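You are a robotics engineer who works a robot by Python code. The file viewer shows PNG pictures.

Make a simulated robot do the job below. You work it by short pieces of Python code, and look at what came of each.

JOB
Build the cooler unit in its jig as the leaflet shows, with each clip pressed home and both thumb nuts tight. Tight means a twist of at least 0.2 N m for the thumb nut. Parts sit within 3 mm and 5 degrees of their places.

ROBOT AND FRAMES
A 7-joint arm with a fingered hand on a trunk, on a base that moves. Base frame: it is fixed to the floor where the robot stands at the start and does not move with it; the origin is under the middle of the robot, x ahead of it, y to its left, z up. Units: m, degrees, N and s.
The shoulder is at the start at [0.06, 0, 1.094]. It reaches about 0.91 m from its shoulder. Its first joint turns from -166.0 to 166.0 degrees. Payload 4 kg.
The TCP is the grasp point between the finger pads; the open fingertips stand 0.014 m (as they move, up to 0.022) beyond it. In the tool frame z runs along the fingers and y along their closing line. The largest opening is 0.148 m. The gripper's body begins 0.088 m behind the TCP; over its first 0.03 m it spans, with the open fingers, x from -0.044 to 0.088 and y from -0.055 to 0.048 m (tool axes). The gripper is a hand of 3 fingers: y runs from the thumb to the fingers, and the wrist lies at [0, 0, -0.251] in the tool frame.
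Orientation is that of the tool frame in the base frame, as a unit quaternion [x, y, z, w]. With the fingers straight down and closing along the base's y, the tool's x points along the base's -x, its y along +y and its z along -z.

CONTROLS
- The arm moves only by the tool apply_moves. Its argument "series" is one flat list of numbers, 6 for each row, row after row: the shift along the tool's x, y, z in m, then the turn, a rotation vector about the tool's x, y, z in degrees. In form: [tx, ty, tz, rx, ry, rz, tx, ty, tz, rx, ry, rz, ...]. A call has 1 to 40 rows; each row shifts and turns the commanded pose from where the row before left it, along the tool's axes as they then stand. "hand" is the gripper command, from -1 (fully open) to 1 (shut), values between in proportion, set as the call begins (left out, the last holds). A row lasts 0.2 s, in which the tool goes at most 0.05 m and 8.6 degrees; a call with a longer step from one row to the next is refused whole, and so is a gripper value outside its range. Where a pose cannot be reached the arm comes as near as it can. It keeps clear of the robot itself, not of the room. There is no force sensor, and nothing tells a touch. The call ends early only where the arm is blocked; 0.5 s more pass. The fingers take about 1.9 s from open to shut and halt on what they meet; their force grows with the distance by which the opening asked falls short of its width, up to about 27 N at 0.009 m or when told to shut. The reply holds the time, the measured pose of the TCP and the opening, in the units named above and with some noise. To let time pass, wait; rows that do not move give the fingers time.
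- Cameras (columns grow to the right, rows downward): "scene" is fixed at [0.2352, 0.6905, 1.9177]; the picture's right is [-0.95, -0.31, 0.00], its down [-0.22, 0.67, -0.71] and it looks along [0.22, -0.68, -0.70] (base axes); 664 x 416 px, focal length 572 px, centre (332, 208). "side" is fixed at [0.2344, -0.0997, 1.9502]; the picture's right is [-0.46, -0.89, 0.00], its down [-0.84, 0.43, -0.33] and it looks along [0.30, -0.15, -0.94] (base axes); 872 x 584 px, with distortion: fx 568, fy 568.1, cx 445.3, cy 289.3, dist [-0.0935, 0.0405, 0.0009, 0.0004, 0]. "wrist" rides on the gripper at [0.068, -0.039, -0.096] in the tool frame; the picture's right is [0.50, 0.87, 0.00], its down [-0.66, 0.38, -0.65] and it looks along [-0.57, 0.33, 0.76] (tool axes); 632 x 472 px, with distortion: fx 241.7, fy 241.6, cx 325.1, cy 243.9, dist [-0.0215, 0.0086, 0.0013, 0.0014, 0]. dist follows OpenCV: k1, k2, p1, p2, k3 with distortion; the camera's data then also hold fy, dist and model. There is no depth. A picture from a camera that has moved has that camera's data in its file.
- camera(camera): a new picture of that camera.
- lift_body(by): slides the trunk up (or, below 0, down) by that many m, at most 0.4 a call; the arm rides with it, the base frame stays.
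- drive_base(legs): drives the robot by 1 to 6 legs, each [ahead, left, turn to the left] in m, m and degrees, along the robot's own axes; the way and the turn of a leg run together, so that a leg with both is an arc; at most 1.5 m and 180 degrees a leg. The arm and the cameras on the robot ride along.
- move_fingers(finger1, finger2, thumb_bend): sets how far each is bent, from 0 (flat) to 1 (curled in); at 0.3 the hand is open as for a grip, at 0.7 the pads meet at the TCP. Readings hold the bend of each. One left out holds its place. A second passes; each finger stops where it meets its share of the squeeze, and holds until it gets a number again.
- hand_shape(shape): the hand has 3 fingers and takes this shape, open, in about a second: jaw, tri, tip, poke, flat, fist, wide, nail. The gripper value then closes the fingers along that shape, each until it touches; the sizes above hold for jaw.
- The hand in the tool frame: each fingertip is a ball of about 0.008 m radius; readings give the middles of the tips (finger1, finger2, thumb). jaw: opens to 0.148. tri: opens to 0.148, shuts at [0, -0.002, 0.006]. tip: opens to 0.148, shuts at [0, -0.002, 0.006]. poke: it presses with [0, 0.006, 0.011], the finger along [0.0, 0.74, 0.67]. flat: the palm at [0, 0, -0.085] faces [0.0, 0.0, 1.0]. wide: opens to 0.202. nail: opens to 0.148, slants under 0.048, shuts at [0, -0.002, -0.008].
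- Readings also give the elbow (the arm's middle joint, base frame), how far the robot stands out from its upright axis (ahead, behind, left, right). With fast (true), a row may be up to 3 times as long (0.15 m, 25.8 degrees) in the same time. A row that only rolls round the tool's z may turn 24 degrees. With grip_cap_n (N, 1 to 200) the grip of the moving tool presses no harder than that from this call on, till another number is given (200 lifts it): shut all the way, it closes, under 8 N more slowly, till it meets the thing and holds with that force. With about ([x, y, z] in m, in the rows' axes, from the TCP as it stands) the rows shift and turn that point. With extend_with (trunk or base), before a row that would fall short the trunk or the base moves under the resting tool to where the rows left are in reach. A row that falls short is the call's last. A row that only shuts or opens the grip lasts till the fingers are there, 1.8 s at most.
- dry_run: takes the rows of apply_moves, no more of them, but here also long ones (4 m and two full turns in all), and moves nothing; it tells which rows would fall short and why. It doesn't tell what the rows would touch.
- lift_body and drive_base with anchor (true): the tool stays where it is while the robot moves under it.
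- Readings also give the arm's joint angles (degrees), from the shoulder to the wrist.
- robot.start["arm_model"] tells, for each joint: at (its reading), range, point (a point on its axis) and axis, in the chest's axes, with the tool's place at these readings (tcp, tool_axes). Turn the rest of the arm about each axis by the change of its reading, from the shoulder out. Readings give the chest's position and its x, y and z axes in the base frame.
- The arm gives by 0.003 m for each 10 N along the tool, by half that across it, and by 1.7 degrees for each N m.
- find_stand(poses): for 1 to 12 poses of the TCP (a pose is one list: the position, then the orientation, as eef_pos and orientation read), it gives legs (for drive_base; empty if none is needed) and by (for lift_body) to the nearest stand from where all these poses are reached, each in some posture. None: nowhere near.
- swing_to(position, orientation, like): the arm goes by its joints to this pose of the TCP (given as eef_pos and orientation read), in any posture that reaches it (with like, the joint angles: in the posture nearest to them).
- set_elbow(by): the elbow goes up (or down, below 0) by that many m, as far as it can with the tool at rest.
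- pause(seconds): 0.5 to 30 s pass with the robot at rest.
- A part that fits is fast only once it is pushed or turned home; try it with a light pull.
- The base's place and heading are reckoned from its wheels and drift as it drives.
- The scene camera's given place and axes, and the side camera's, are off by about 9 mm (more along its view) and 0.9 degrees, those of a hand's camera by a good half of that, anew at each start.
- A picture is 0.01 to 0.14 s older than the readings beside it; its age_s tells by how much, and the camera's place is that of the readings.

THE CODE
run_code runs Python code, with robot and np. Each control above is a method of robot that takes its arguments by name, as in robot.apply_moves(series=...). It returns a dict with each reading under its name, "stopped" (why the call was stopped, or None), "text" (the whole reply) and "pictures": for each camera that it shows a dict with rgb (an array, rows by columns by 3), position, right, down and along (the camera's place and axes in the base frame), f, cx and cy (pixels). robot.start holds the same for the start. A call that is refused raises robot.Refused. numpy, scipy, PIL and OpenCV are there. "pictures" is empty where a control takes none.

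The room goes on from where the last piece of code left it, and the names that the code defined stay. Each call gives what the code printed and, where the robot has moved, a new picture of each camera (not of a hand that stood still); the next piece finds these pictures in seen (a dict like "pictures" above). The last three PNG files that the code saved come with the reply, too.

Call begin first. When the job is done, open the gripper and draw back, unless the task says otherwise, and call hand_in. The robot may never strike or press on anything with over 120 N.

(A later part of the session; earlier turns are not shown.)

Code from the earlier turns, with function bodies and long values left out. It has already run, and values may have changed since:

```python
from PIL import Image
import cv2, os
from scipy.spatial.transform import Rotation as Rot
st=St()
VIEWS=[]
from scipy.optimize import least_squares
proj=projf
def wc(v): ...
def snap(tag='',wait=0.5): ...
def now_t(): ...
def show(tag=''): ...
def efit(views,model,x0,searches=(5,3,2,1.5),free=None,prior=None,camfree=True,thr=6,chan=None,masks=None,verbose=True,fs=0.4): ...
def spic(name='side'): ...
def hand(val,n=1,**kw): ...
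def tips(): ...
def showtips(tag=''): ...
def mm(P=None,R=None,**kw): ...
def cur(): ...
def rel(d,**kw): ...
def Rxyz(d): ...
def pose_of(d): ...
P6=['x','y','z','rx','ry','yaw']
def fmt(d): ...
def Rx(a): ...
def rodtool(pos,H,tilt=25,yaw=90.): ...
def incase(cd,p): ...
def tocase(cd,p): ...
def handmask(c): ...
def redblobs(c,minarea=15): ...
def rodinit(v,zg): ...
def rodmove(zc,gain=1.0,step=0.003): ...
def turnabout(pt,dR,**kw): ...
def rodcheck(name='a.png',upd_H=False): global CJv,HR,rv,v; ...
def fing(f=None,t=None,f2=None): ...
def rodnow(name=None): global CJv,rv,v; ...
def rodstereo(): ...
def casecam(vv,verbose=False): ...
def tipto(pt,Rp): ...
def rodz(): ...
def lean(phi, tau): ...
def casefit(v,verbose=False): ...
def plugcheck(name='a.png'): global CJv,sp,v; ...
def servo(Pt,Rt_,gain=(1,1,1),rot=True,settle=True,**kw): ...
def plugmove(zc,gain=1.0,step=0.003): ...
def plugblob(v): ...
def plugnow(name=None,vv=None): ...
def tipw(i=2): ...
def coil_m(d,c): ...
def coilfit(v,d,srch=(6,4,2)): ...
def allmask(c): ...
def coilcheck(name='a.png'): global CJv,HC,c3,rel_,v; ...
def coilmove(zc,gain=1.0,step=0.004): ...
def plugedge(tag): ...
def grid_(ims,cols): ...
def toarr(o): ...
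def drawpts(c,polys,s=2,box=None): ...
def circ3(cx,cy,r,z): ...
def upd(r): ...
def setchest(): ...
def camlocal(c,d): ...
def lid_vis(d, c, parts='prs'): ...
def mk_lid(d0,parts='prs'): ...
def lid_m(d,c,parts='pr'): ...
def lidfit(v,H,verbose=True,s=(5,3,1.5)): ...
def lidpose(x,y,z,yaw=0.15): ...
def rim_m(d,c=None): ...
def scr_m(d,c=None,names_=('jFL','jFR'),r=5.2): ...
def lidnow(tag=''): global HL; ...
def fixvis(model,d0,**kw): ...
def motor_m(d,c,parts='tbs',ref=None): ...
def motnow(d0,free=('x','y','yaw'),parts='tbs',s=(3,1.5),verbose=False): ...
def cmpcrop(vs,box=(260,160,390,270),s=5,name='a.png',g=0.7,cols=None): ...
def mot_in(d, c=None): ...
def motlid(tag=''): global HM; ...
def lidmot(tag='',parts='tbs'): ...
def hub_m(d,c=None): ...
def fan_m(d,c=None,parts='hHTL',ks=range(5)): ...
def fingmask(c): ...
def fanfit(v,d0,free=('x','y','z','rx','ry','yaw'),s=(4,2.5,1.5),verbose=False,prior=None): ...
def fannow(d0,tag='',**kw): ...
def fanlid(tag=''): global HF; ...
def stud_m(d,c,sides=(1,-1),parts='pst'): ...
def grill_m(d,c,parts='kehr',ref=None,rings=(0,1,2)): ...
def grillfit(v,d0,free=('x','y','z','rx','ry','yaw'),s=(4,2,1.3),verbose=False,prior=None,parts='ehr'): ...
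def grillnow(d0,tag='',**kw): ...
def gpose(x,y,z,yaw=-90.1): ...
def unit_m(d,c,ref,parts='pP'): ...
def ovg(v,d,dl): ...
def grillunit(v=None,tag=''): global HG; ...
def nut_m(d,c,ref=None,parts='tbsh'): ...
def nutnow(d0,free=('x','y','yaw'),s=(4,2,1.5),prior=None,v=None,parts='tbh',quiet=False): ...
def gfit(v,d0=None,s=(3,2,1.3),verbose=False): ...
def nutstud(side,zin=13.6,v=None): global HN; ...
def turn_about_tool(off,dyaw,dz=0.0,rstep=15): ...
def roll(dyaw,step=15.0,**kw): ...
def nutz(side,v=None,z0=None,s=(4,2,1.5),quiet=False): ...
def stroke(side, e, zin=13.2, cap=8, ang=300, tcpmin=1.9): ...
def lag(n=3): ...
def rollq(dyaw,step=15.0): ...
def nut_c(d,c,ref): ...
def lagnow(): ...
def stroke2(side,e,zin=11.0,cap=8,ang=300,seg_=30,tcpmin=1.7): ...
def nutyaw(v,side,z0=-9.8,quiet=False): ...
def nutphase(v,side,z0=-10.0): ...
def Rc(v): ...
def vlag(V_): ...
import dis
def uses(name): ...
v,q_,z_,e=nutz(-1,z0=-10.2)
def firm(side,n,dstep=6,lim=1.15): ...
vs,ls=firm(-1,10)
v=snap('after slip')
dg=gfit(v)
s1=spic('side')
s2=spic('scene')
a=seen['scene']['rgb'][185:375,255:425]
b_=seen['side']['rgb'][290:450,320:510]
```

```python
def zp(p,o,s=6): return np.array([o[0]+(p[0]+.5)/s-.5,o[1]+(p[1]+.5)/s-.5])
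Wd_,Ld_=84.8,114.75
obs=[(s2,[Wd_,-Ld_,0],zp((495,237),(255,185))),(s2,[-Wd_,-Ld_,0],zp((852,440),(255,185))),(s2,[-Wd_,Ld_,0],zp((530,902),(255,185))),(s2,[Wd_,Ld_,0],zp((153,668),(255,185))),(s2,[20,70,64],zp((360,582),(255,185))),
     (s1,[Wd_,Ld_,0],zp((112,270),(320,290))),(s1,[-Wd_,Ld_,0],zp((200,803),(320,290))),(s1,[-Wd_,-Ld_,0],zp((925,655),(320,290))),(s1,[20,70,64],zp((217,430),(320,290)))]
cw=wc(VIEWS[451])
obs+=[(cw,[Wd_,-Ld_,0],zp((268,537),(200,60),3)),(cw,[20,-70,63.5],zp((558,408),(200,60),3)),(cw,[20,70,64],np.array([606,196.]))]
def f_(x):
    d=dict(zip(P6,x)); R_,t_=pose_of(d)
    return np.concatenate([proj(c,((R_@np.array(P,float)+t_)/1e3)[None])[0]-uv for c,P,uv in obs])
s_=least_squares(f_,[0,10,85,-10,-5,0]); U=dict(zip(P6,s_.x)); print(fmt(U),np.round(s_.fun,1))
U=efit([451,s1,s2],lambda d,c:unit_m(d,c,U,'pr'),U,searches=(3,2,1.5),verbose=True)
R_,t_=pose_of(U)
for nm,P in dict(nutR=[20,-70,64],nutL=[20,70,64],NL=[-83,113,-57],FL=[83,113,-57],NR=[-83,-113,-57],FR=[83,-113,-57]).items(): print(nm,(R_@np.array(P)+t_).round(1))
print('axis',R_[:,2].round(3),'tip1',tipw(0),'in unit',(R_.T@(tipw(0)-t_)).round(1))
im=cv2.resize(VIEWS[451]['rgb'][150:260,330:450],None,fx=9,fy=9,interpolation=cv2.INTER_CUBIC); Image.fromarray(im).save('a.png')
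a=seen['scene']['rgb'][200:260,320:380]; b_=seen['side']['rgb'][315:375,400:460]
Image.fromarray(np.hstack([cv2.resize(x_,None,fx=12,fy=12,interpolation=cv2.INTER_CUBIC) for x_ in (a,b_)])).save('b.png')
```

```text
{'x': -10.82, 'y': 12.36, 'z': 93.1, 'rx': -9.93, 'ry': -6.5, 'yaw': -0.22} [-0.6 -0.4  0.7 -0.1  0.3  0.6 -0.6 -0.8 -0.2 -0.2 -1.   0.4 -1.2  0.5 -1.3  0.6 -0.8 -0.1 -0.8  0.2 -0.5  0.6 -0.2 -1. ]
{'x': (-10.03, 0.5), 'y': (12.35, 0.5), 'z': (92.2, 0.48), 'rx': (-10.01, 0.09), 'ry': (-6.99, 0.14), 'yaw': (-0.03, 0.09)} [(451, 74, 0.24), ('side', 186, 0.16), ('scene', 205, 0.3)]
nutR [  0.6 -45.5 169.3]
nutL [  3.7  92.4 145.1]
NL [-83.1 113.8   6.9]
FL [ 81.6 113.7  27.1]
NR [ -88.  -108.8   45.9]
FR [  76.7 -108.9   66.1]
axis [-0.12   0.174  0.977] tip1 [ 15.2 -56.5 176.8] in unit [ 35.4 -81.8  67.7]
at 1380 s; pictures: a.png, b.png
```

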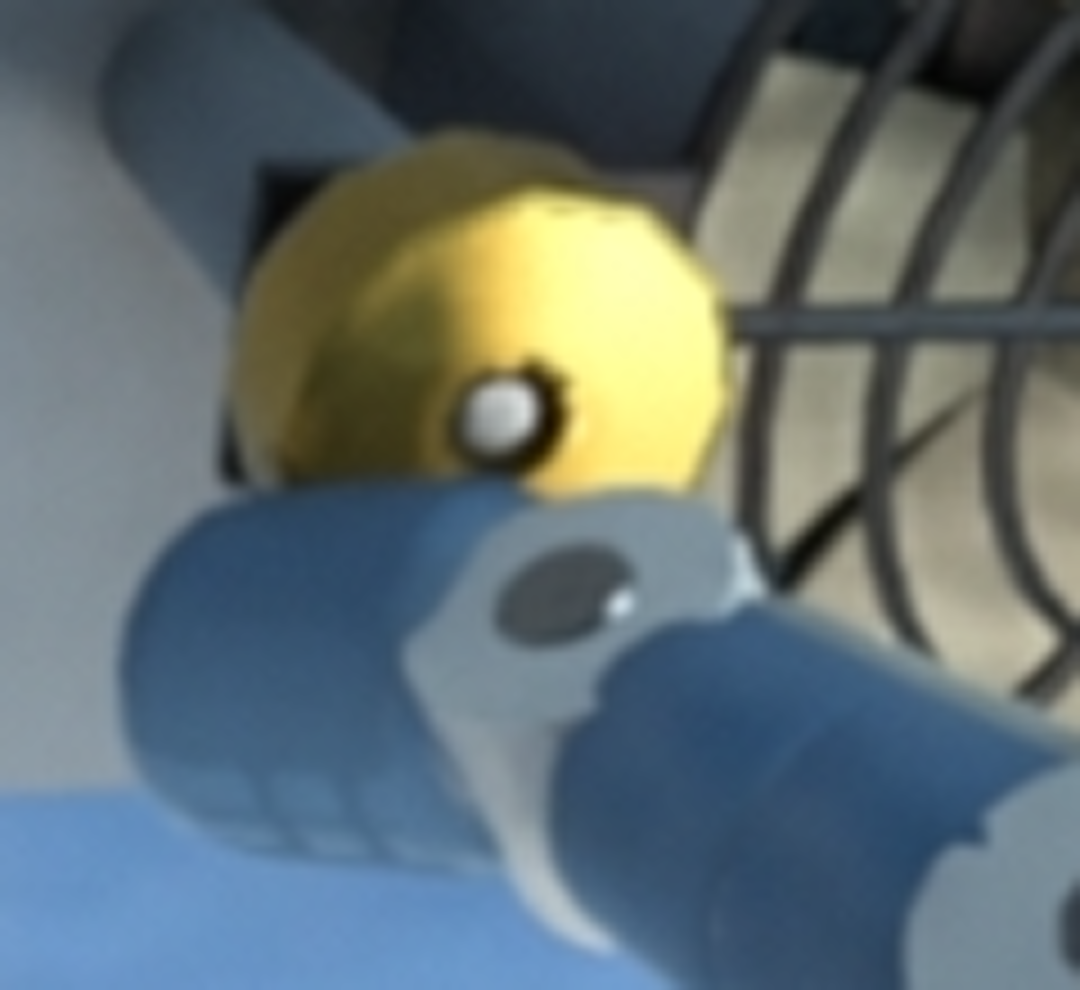

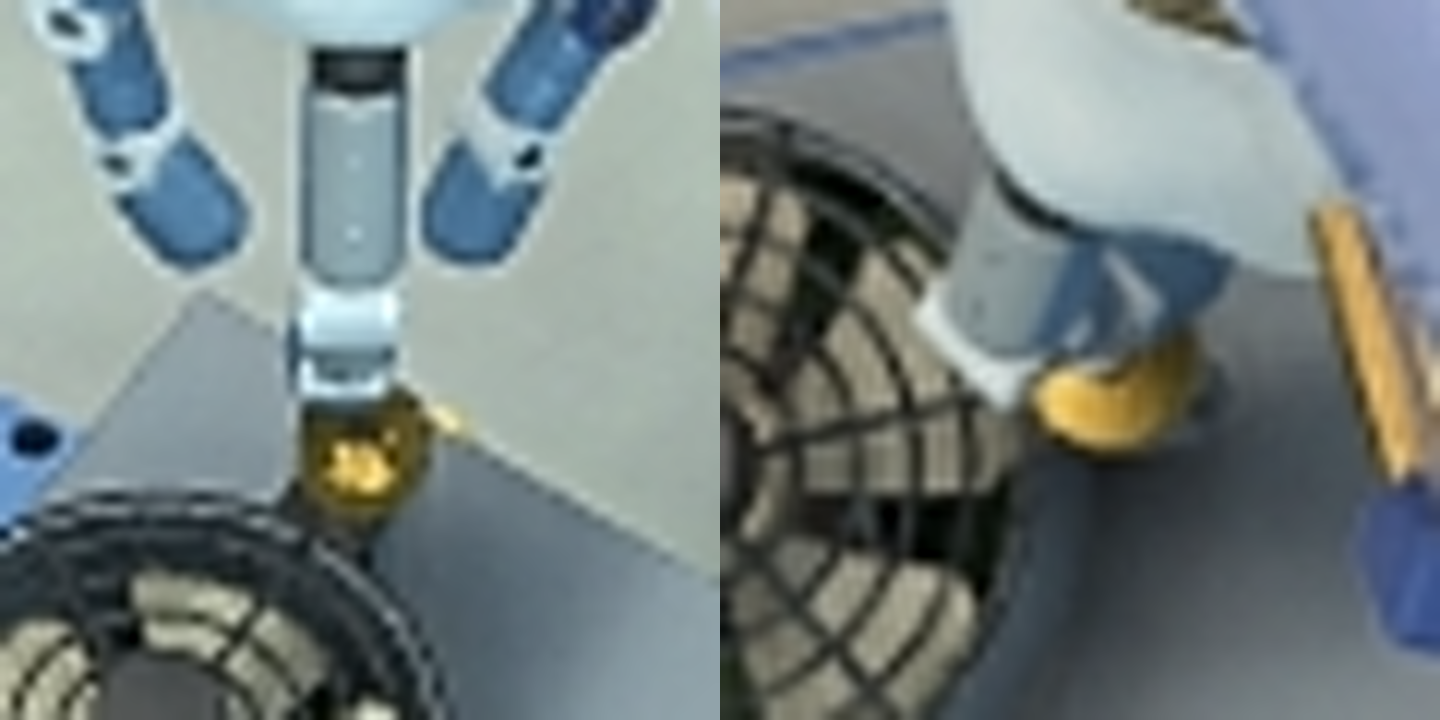

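```python
PIV=np.array([-83.1,113.8,8.0])
def unitfit(U0,tag='unit',fixed=True):
    v=snap(tag); cams=[v['id']]+([spic('side'),spic('scene')] if fixed else [])
    U1=efit(cams,lambda d,c:unit_m(d,c,U0,'pr'),U0,searches=(5,3,2,1.5),verbose=False)
    R_,t_=pose_of(U1)
    cs={nm:(R_@np.array(P)+t_).round(1).tolist() for nm,P in dict(NL=[-83,113,-57],FL=[83,113,-57],NR=[-83,-113,-57],FR=[83,-113,-57]).items()}
    print(fmt(U1),cs); return U1,v
def rotU(U0,Q):
    R_,t_=pose_of(U0); R1=Q@R_; t1=PIV+Q@(t_-PIV)
    s_=least_squares(lambda x:(Rxyz(dict(rx=x[0],ry=x[1],yaw=x[2]))-R1).ravel(),[U0['rx'],U0['ry'],U0['yaw']])
    return dict(x=t1[0],y=t1[1],z=t1[2],rx=s_.x[0],ry=s_.x[1],yaw=s_.x[2])
def lower(U0,deg):
    R_,t_=pose_of(U0); rv=-Rot.from_matrix(R_).as_rotvec(degrees=True); n_=np.linalg.norm(rv)
    Q=Rot.from_rotvec(rv*min(1,deg/n_),degrees=True).as_matrix()
    p,R=cur(); mm(PIV+Q@(p-PIV),Q@R,step=0.002)
    U1,v=unitfit(rotU(U0,Q)); print('   tip1',tips()[0].round(1),'bend',st.r['bend'])
    return U1,v
vs=[]
for k in range(3):
    U,v=lower(U,1.2); vs.append(v)
cmpcrop(vs,box=(250,130,480,290),s=2.2)
```

```text
t 1381.3 pos [ 27.8 -76.1 175.5] err [ 3.9 -4.3  1.4] rot [-0.15 -0.05 -0.18] w 0.0392 q [-15.7, 14.7, -5.1, 122.2, 3.1, 43.6, -55.0] chest 1.1402
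{'x': -9.04, 'y': 11.72, 'z': 89.39, 'rx': -9.36, 'ry': -5.91, 'yaw': -0.24} {'NL': [-83.5, 114.3, 6.6], 'FL': [81.6, 113.6, 23.7], 'NR': [-88.2, -108.7, 43.2], 'FR': [76.9, -109.4, 60.3]}
   tip1 [17.  11.   2.9] bend [0.64, 0.59, 0.59]
 t 1382.8 pos [ 30.6 -78.2 171.3] err [ 4.7 -3.6  1.7] rot [ 0.12 -0.45 -0.24] w 0.0391 q [-14.0, 15.6, -4.7, 121.9, 4.9, 43.1, -57.7] chest 1.1402
{'x': -8.96, 'y': 10.72, 'z': 87.48, 'rx': -8.38, 'ry': -5.47, 'yaw': -0.33} {'NL': [-84.0, 114.6, 7.0], 'FL': [81.2, 113.7, 22.9], 'NR': [-88.5, -108.9, 39.8], 'FR': [76.8, -109.9, 55.6]}
   tip1 [17.4  9.6  3.1] bend [0.64, 0.59, 0.59]
 t 1384.1 pos [ 33.2 -80.7 166.9] err [ 5.2 -3.5  1.8] rot [-0.05 -0.49 -0.11] w 0.0392 q [-12.7, 16.7, -4.4, 121.2, 6.2, 43.3, -59.9] chest 1.1402
{'x': -8.28, 'y': 9.37, 'z': 84.63, 'rx': -8.15, 'ry': -4.29, 'yaw': -0.43} {'NL': [-84.9, 113.7, 6.2], 'FL': [80.7, 112.5, 18.6], 'NR': [-88.9, -110.0, 38.1], 'FR': [76.6, -111.2, 50.5]}
   tip1 [19.  10.9  3.1] bend [0.64, 0.59, 0.59]
at 1385 s; pictures: scene, wrist, side, a.png
```

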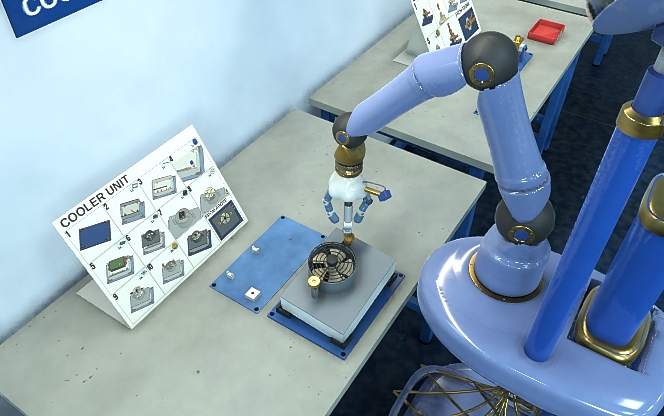

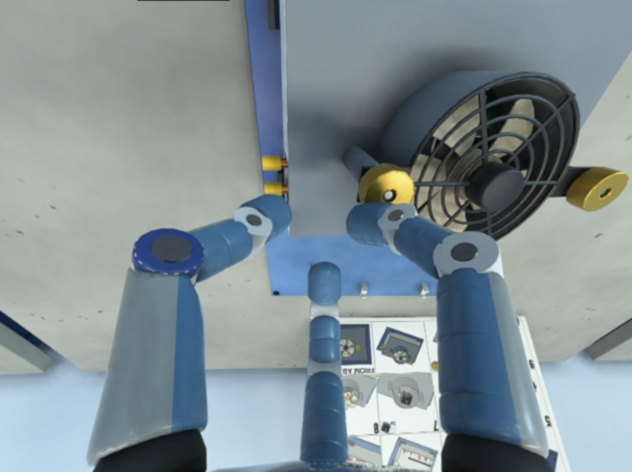

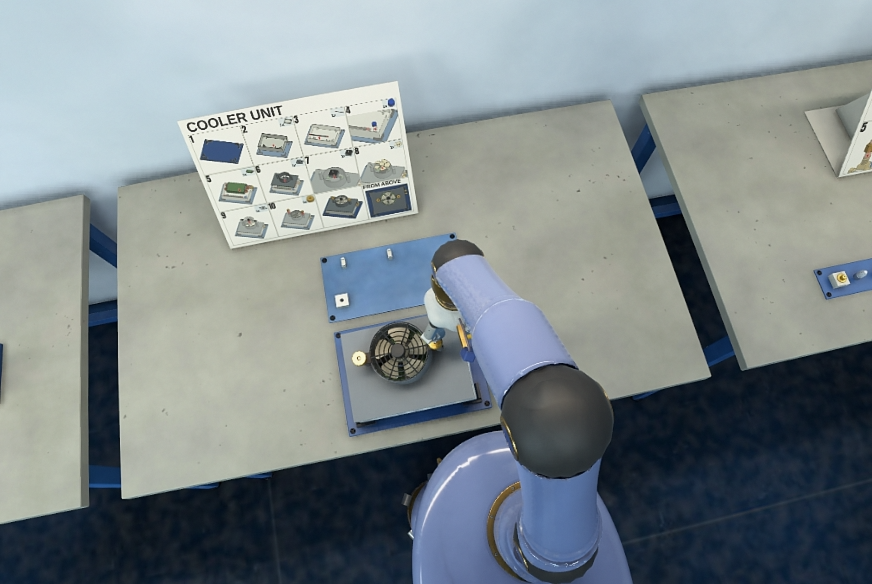

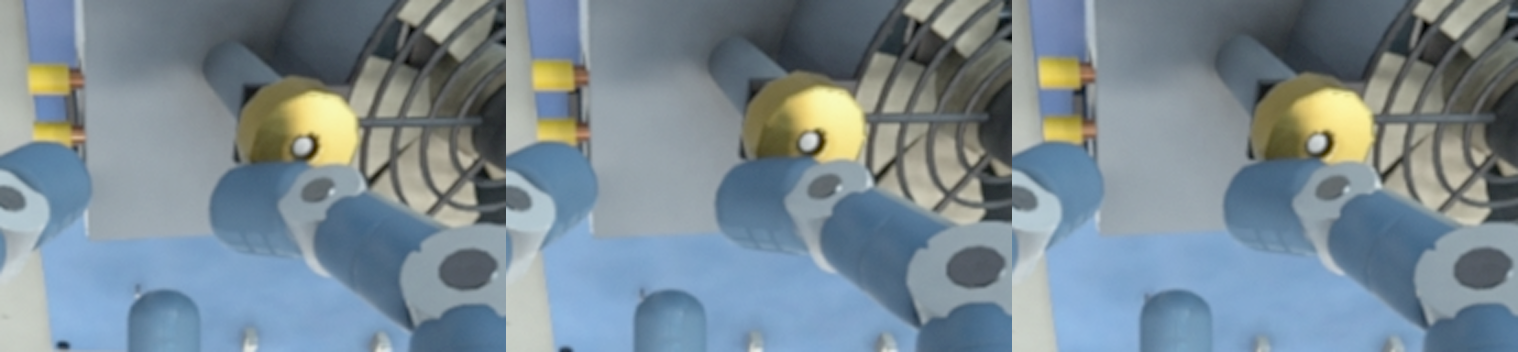

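```python
vs=[]
for k in range(4):
    U,v=lower(U,1.2); vs.append(v)
cmpcrop(vs[1:],box=(250,130,480,290),s=2.2)
a=spic('scene')['rgb'][215:375,255:425]
Image.fromarray(cv2.resize(a,None,fx=6,fy=6,interpolation=cv2.INTER_CUBIC)).save('b.png')
```

```text
t 1385.6 pos [ 35.2 -83.4 161.6] err [ 5.4 -3.5  1.2] rot [-0.08 -0.32  0.12] w 0.0391 q [-13.3, 18.0, -6.5, 120.7, 8.8, 43.4, -63.5] chest 1.1414
{'x': -6.84, 'y': 8.24, 'z': 81.08, 'rx': -6.82, 'ry': -3.21, 'yaw': -0.67} {'NL': [-84.5, 114.6, 6.5], 'FL': [81.2, 112.6, 15.8], 'NR': [-88.7, -109.8, 33.3], 'FR': [77.1, -111.7, 42.6]}
   tip1 [18.3  9.9  3.7] bend [0.64, 0.59, 0.59]
 t 1387.0 pos [ 36.7 -86.1 157.1] err [ 5.1 -3.6  1.4] rot [-0.04 -0.4  -0.06] w 0.0389 q [-11.6, 18.9, -6.0, 120.4, 10.4, 43.3, -65.9] chest 1.1413
{'x': -6.42, 'y': 7.26, 'z': 78.6, 'rx': -5.7, 'ry': -2.7, 'yaw': -0.79} {'NL': [-84.6, 115.1, 6.8], 'FL': [81.2, 112.8, 14.6], 'NR': [-88.8, -109.7, 29.3], 'FR': [77.0, -112.0, 37.1]}
   tip1 [18.9  9.5  2.5] bend [0.64, 0.59, 0.59]
 t 1388.5 pos [ 37.8 -88.3 151.7] err [ 4.3 -3.5  0.7] rot [-0.17 -0.46 -0.19] w 0.0389 q [-10.2, 19.9, -5.5, 120.2, 11.8, 43.1, -68.0] chest 1.1413
{'x': -5.68, 'y': 5.99, 'z': 75.44, 'rx': -4.97, 'ry': -1.8, 'yaw': -1.02} {'NL': [-84.6, 115.0, 6.3], 'FL': [81.3, 112.1, 11.5], 'NR': [-89.2, -110.1, 25.9], 'FR': [76.7, -113.0, 31.1]}
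   tip1 [18.6 11.3  2.9] bend [0.64, 0.59, 0.59]
 t 1390.0 pos [ 40.2 -90.7 146.6] err [ 4.9 -3.7  0.2] rot [-0.18 -0.35 -0.02] w 0.0394 q [-8.5, 21.2, -4.9, 119.5, 13.2, 43.3, -70.6] chest 1.1414
{'x': -5.79, 'y': 5.28, 'z': 74.13, 'rx': -5.08, 'ry': -0.19, 'yaw': -1.39} {'NL': [-85.9, 114.8, 7.1], 'FL': [80.0, 110.7, 7.6], 'NR': [-91.5, -110.3, 27.1], 'FR': [74.5, -114.3, 27.6]}
   tip1 [18.3 10.1  3. ] bend [0.64, 0.59, 0.59]
at 1390 s; pictures: scene, wrist, side, a.png, b.png
```

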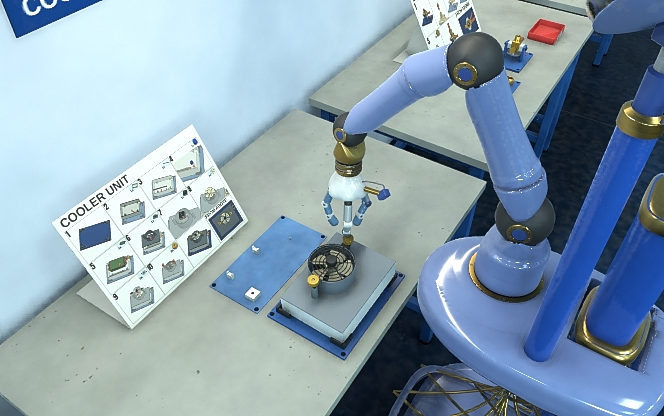

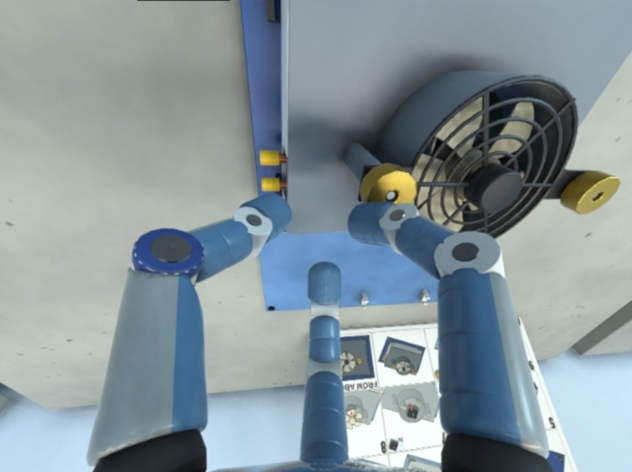

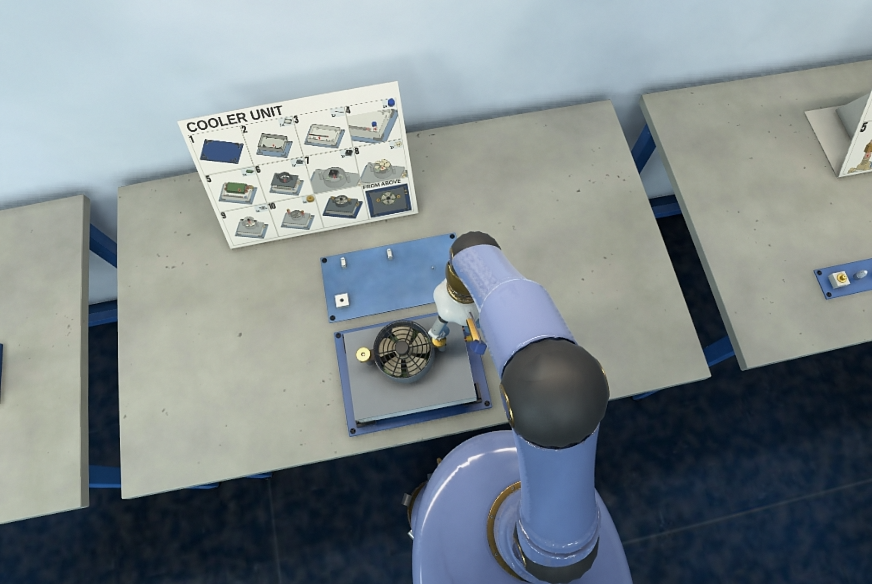

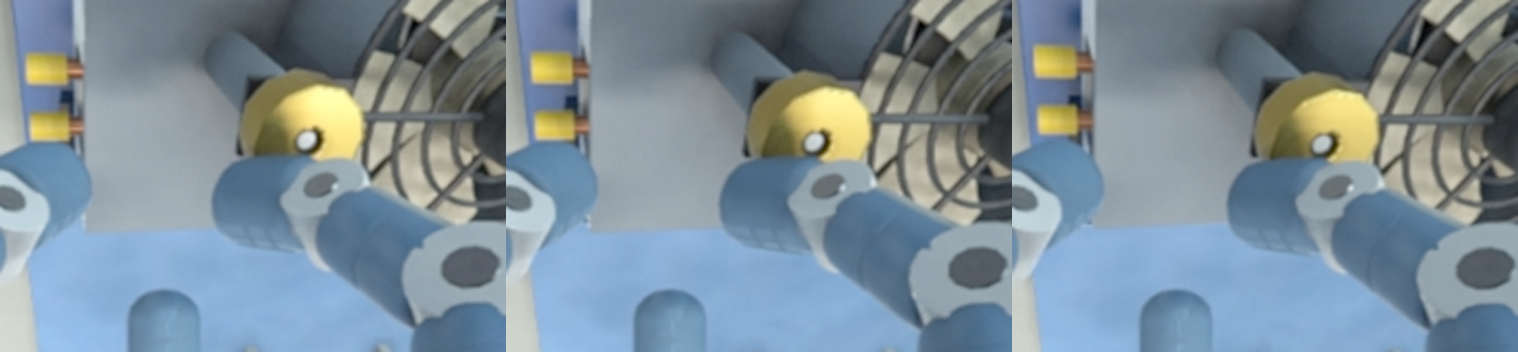

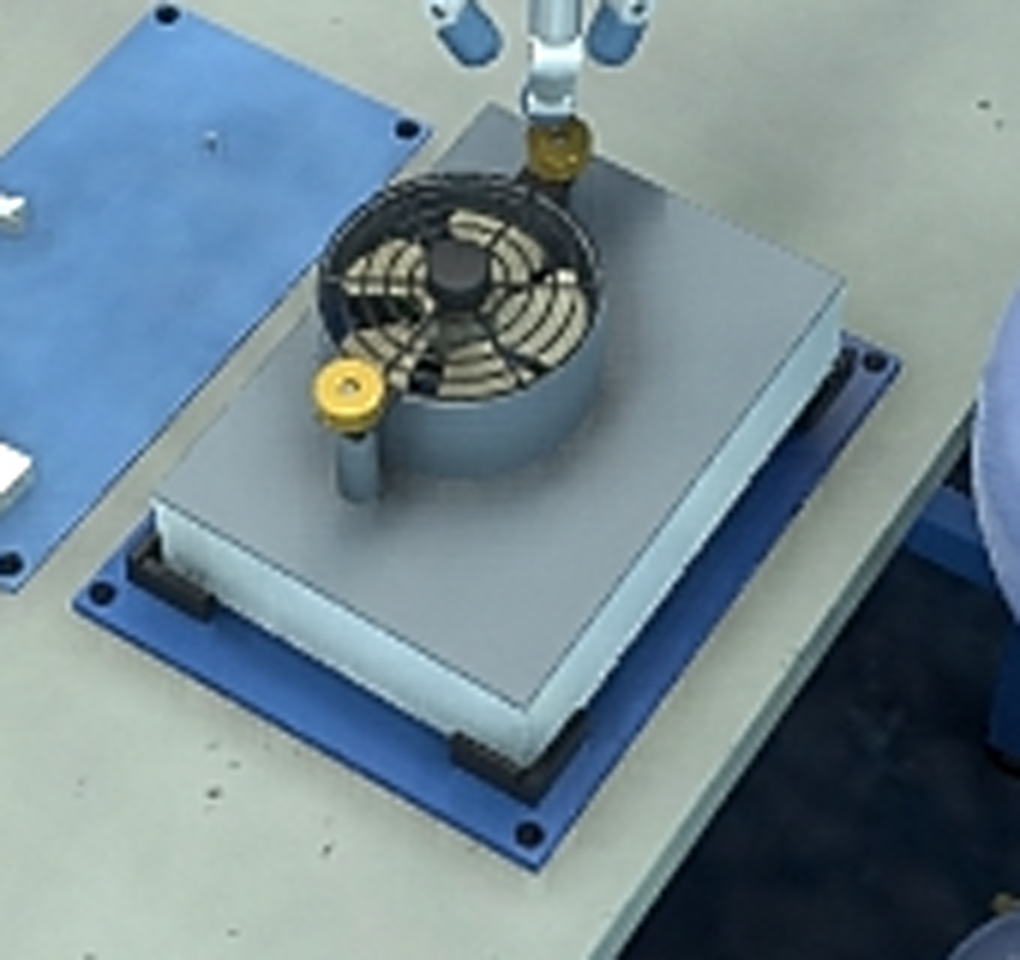

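```python
def turnU(U0,rv):
    Q=Rot.from_rotvec(rv,degrees=True).as_matrix()
    p,R=cur(); mm(PIV+Q@(p-PIV),Q@R,step=0.0015)
    U1,v=unitfit(rotU(U0,Q)); print('   tip1',tips()[0].round(1),'bend',st.r['bend'])
    return U1,v
vs=[]
for k in range(3):
    U,v=turnU(U,[0,0,0.6]); vs.append(v)
    if U['yaw']>-0.25: break
cmpcrop(vs,box=(250,130,480,290),s=2.2)
a=spic('scene')['rgb'][215:375,255:425]
Image.fromarray(cv2.resize(a,None,fx=6,fy=6,interpolation=cv2.INTER_CUBIC)).save('b.png')
```

```text
t 1391.5 pos [ 42.8 -89.5 146.9] err [ 5.4 -3.7  0.6] rot [ 0.15 -0.34 -0.08] w 0.0393 q [-8.3, 21.5, -4.6, 118.9, 13.4, 43.6, -71.2] chest 1.1414
{'x': -6.03, 'y': 5.14, 'z': 74.92, 'rx': -5.51, 'ry': 0.13, 'yaw': -1.38} {'NL': [-86.6, 114.1, 7.5], 'FL': [79.4, 110.1, 7.1], 'NR': [-92.0, -110.8, 29.2], 'FR': [74.0, -114.8, 28.9]}
   tip1 [18.9  9.8  2.6] bend [0.64, 0.59, 0.59]
 t 1392.7 pos [ 44.1 -88.8 147.4] err [ 4.7 -4.3  1.1] rot [-0.1  -0.37  0.04] w 0.0392 q [-8.5, 21.6, -4.6, 118.6, 12.9, 43.8, -71.3] chest 1.1414
{'x': -5.3, 'y': 5.97, 'z': 75.24, 'rx': -5.56, 'ry': 0.22, 'yaw': -1.14} {'NL': [-86.4, 114.6, 7.9], 'FL': [79.6, 111.2, 7.2], 'NR': [-90.8, -110.3, 29.8], 'FR': [75.1, -113.7, 29.1]}
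   tip1 [19.9  9.6  3.9] bend [0.63, 0.59, 0.59]
 t 1394.0 pos [ 46.3 -87.4 147.4] err [ 4.8 -4.2  1.1] rot [-0.38 -0.2   0.07] w 0.0392 q [-8.8, 22.1, -4.5, 117.8, 12.4, 44.3, -71.1] chest 1.1414
{'x': -4.11, 'y': 7.26, 'z': 74.94, 'rx': -5.67, 'ry': 0.32, 'yaw': 0.0} {'NL': [-87.5, 114.1, 7.5], 'FL': [78.5, 114.1, 6.6], 'NR': [-87.4, -110.8, 29.8], 'FR': [78.6, -110.8, 28.9]}
   tip1 [18.8 11.8  3.4] bend [0.63, 0.59, 0.59]
at 1395 s; pictures: scene, wrist, side, a.png, b.png
```

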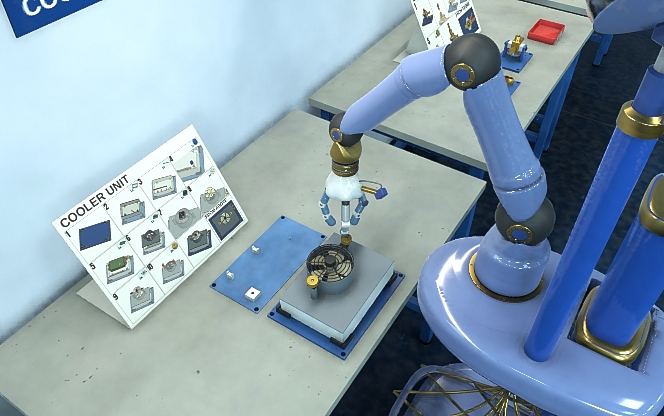

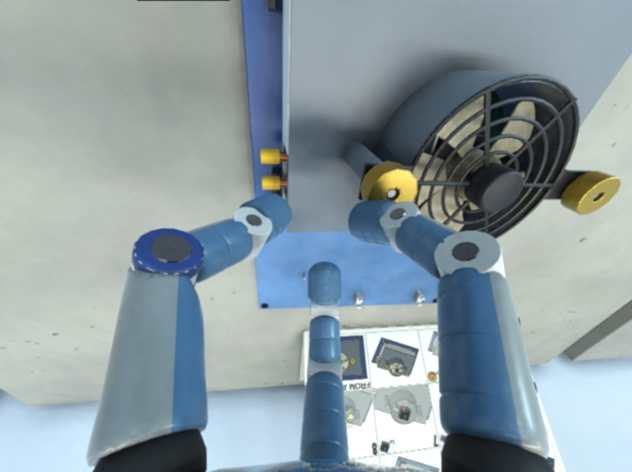

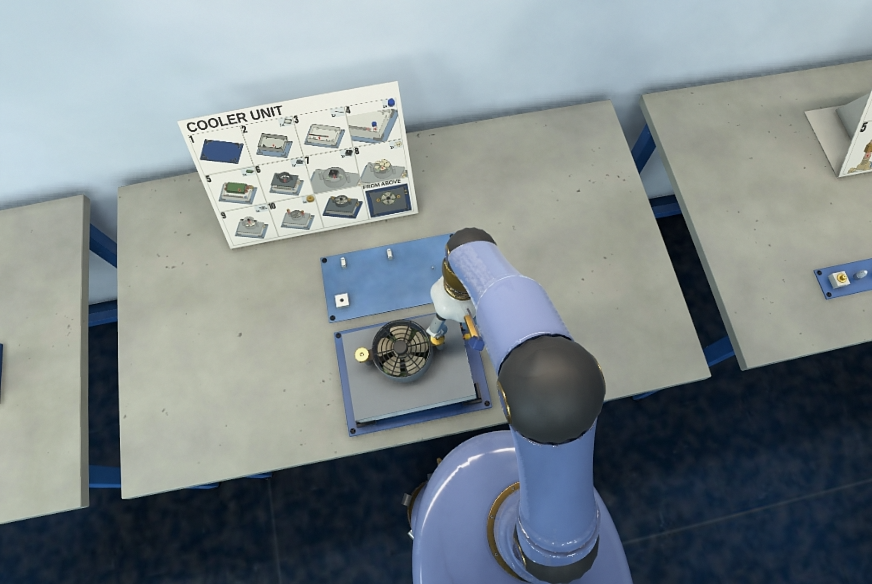

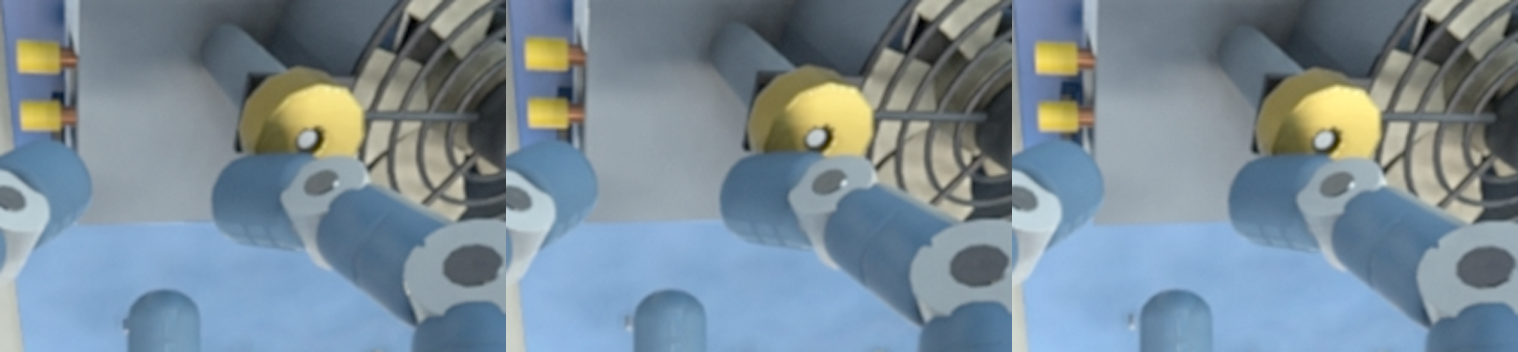

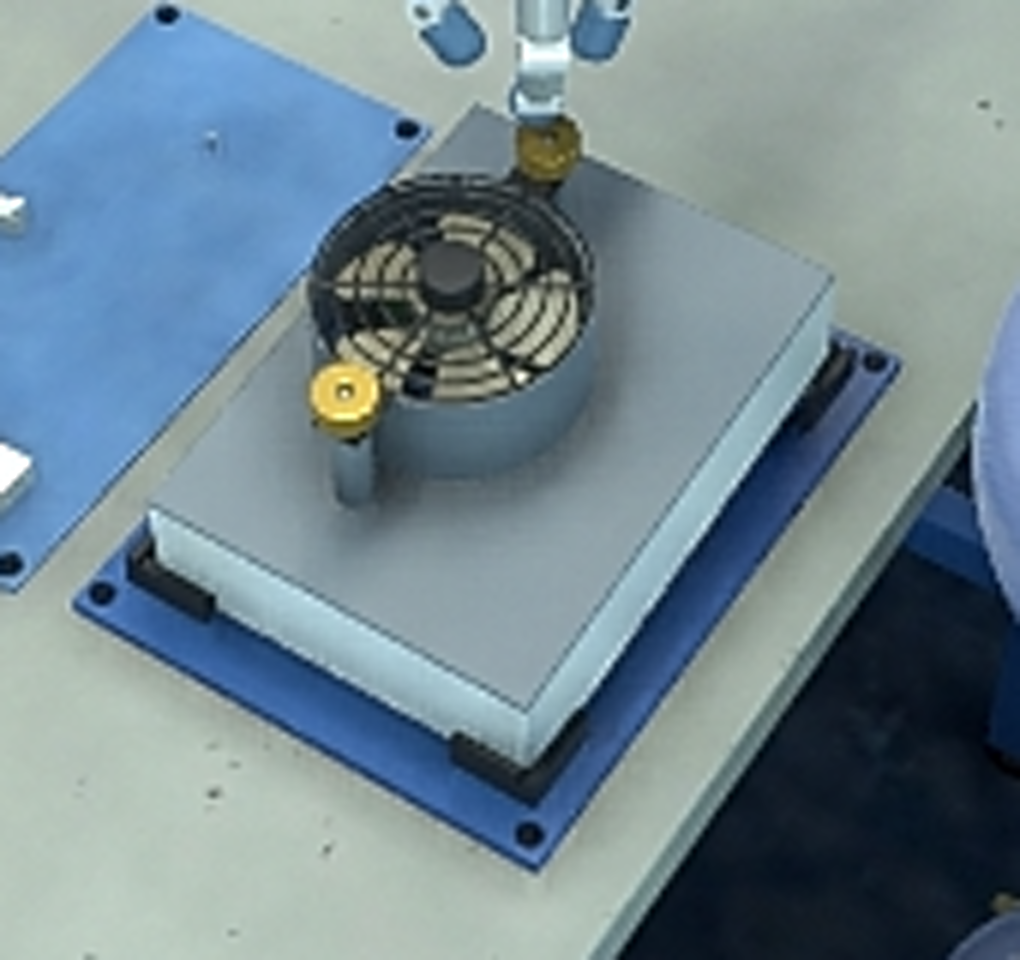

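```python
vs=[]
for k in range(4):
    U,v=turnU(U,[1.0,0,0.12 if k<2 else 0]); vs.append(v)
cmpcrop(vs[1:],box=(200,0,480,290),s=1.8)
a=spic('scene')['rgb'][215:375,255:425]
Image.fromarray(cv2.resize(a,None,fx=6,fy=6,interpolation=cv2.INTER_CUBIC)).save('b.png')
```

```text
t 1395.5 pos [ 46.  -89.9 144.4] err [ 4.  -4.5  1.6] rot [-0.32 -0.23  0.05] w 0.0393 q [-7.3, 22.4, -4.0, 118.1, 13.7, 43.9, -73.3] chest 1.142
{'x': -3.7, 'y': 6.16, 'z': 73.17, 'rx': -4.74, 'ry': 0.21, 'yaw': -0.06} {'NL': [-86.8, 114.2, 7.3], 'FL': [79.2, 114.0, 6.7], 'NR': [-87.0, -111.1, 26.0], 'FR': [79.0, -111.2, 25.4]}
   tip1 [19.5 12.   3.9] bend [0.63, 0.59, 0.59]
 t 1396.8 pos [ 46.1 -92.  140.6] err [ 3.8 -4.6  1.2] rot [-0.09 -0.13 -0.1 ] w 0.0394 q [-5.7, 23.0, -3.4, 118.2, 15.2, 43.6, -75.5] chest 1.1419
{'x': -4.12, 'y': 5.44, 'z': 71.39, 'rx': -3.79, 'ry': 0.16, 'yaw': -0.05} {'NL': [-87.2, 114.5, 7.3], 'FL': [78.8, 114.3, 6.8], 'NR': [-87.4, -111.0, 22.2], 'FR': [78.6, -111.2, 21.8]}
   tip1 [19.9 11.8  4.2] bend [0.63, 0.59, 0.59]
 t 1398.2 pos [ 47.  -93.9 137.3] err [ 4.6 -4.2  1.5] rot [-0.09 -0.16  0.13] w 0.0394 q [-4.3, 23.5, -2.8, 118.3, 16.4, 43.2, -77.6] chest 1.142
{'x': -3.26, 'y': 4.65, 'z': 70.12, 'rx': -2.93, 'ry': -0.08, 'yaw': 0.01} {'NL': [-86.2, 114.6, 7.3], 'FL': [79.8, 114.6, 7.5], 'NR': [-86.2, -111.1, 18.9], 'FR': [79.8, -111.1, 19.1]}
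   tip1 [19.9 11.8  4.2] bend [0.62, 0.59, 0.59]
 t 1399.8 pos [ 47.3 -95.5 134. ] err [ 4.9 -3.6  1.8] rot [-0.08 -0.2   0.12] w 0.0394 q [-2.9, 24.0, -2.2, 118.4, 17.6, 42.9, -79.5] chest 1.142
{'x': -3.13, 'y': 3.81, 'z': 68.32, 'rx': -2.38, 'ry': -0.23, 'yaw': -0.01} {'NL': [-85.9, 114.4, 6.3], 'FL': [80.1, 114.3, 7.0], 'NR': [-85.9, -111.4, 15.7], 'FR': [80.1, -111.5, 16.4]}
   tip1 [21.6 12.1  3.5] bend [0.62, 0.59, 0.59]
at 1400 s; pictures: scene, wrist, side, a.png, b.png
```

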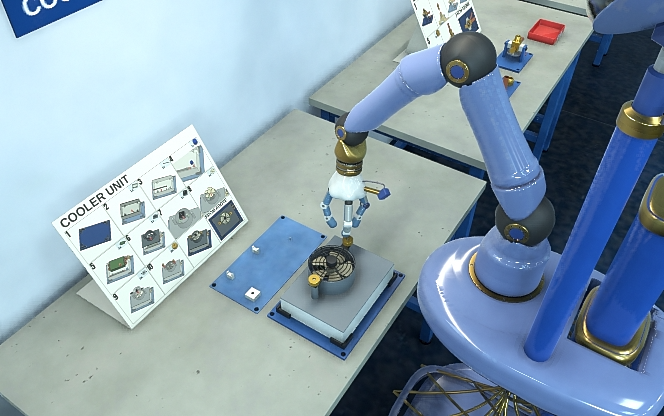

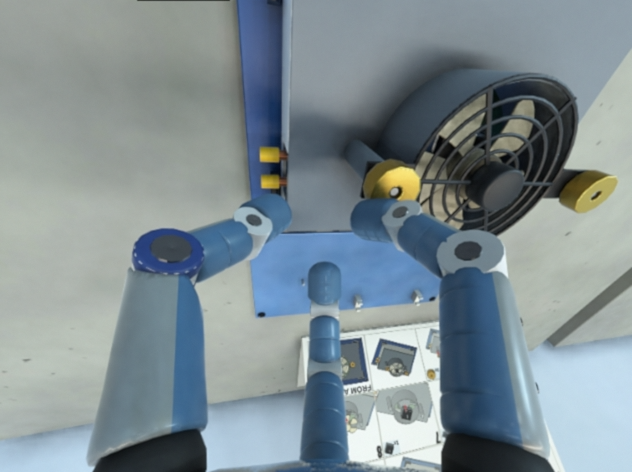

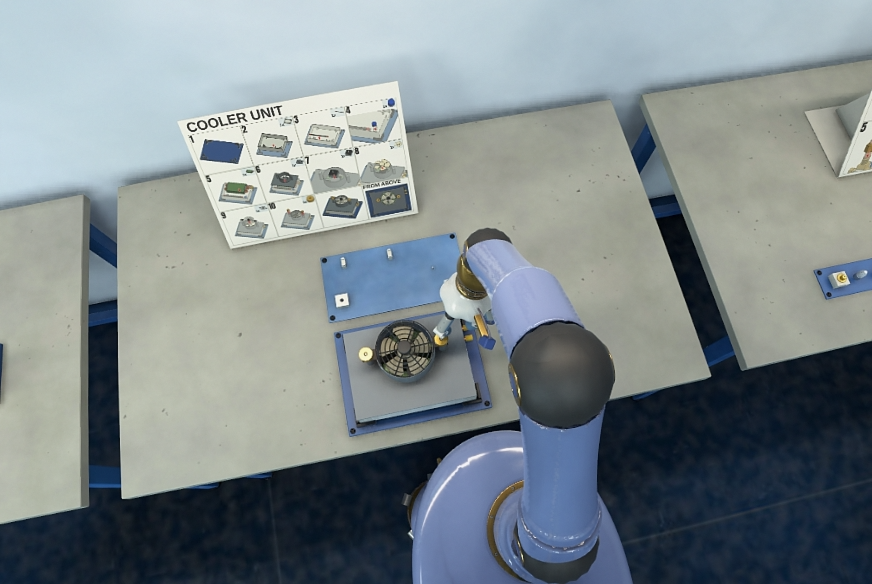

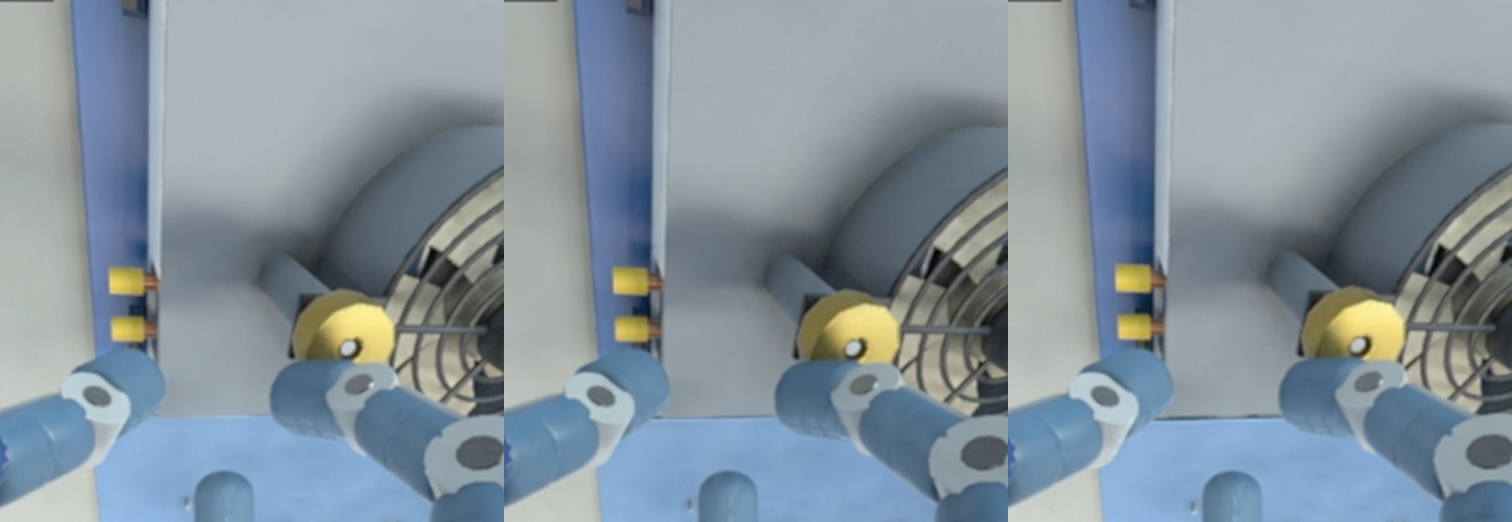

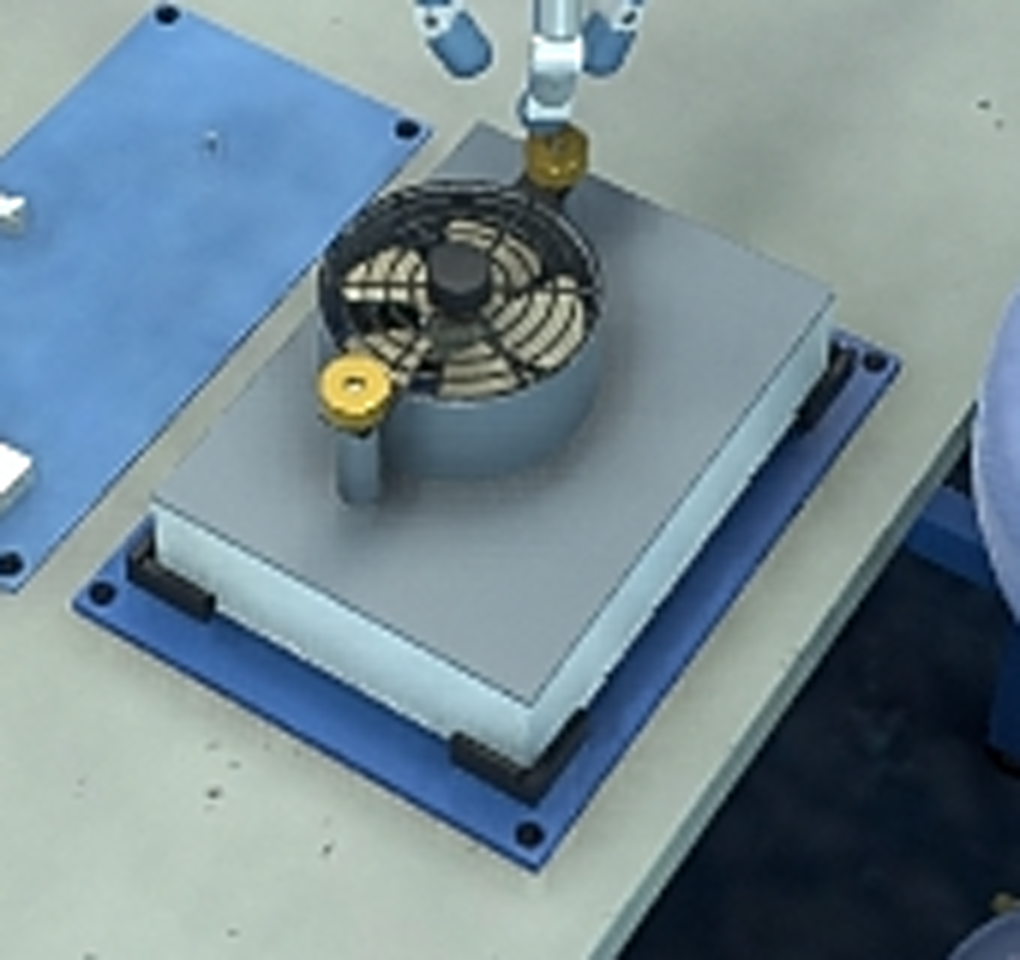

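```python
vs=[]
for k in range(4):
    if U['rx']>-0.25: break
    U,v=turnU(U,[min(1.0,-U['rx']+0.15),0,0]); vs.append(v)
a=spic('scene')['rgb'][215:375,255:425]
Image.fromarray(cv2.resize(a,None,fx=6,fy=6,interpolation=cv2.INTER_CUBIC)).save('b.png')
```

```text
t 1401.4 pos [ 47.4 -98.  129.6] err [ 5. -4.  1.] rot [-0.01 -0.19 -0.13] w 0.0396 q [-1.4, 24.7, -1.6, 118.6, 19.0, 42.4, -81.5] chest 1.142
{'x': -2.94, 'y': 2.81, 'z': 66.04, 'rx': -1.21, 'ry': -0.52, 'yaw': 0.15} {'NL': [-85.7, 114.4, 5.9], 'FL': [80.3, 114.8, 7.4], 'NR': [-85.1, -111.6, 10.7], 'FR': [80.9, -111.2, 12.2]}
   tip1 [19.7 12.   3.5] bend [0.62, 0.59, 0.59]
 t 1402.8 pos [  47.5 -100.6  128.7] err [ 5.1 -4.5  3.7] rot [-0.03 -0.22 -0.1 ] w 0.0405 q [0.0, 25.0, -1.1, 118.6, 20.0, 42.5, -83.3] chest 1.142
{'x': -2.55, 'y': 2.53, 'z': 64.94, 'rx': -0.7, 'ry': -0.28, 'yaw': 0.05} {'NL': [-85.4, 114.8, 6.2], 'FL': [80.6, 114.9, 7.0], 'NR': [-85.2, -111.2, 8.9], 'FR': [80.8, -111.1, 9.7]}
   tip1 [22.5 13.9  4.5] bend [0.61, 0.59, 0.59]
 t 1404.3 pos [  47.3 -102.3  127.2] err [ 5.  -4.6  5.3] rot [ 0.57 -0.02 -0.24] w 0.041 q [1.8, 25.5, -0.4, 118.5, 21.5, 42.9, -85.5] chest 1.142
{'x': -1.81, 'y': 2.67, 'z': 64.49, 'rx': -0.45, 'ry': -0.8, 'yaw': 0.05} {'NL': [-84.1, 115.1, 5.5], 'FL': [81.9, 115.3, 7.8], 'NR': [-83.9, -110.8, 7.2], 'FR': [82.1, -110.7, 9.5]}
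   tip1 [22.5 14.7  4.2] bend [0.6, 0.59, 0.59]
 t 1405.7 pos [  48.4 -102.3  126.8] err [ 6.  -3.4  7.2] rot [ 0.66  0.38 -0.35] w 0.0408 q [2.4, 26.0, -0.1, 117.9, 22.0, 43.6, -86.0] chest 1.142
{'x': -1.48, 'y': 2.71, 'z': 65.09, 'rx': -0.4, 'ry': -0.95, 'yaw': 0.04} {'NL': [-83.6, 115.3, 5.9], 'FL': [82.4, 115.4, 8.7], 'NR': [-83.5, -110.7, 7.5], 'FR': [82.5, -110.6, 10.3]}
   tip1 [23.  14.4  4.1] bend [0.6, 0.59, 0.59]
at 1406 s; pictures: scene, wrist, side, b.png
```

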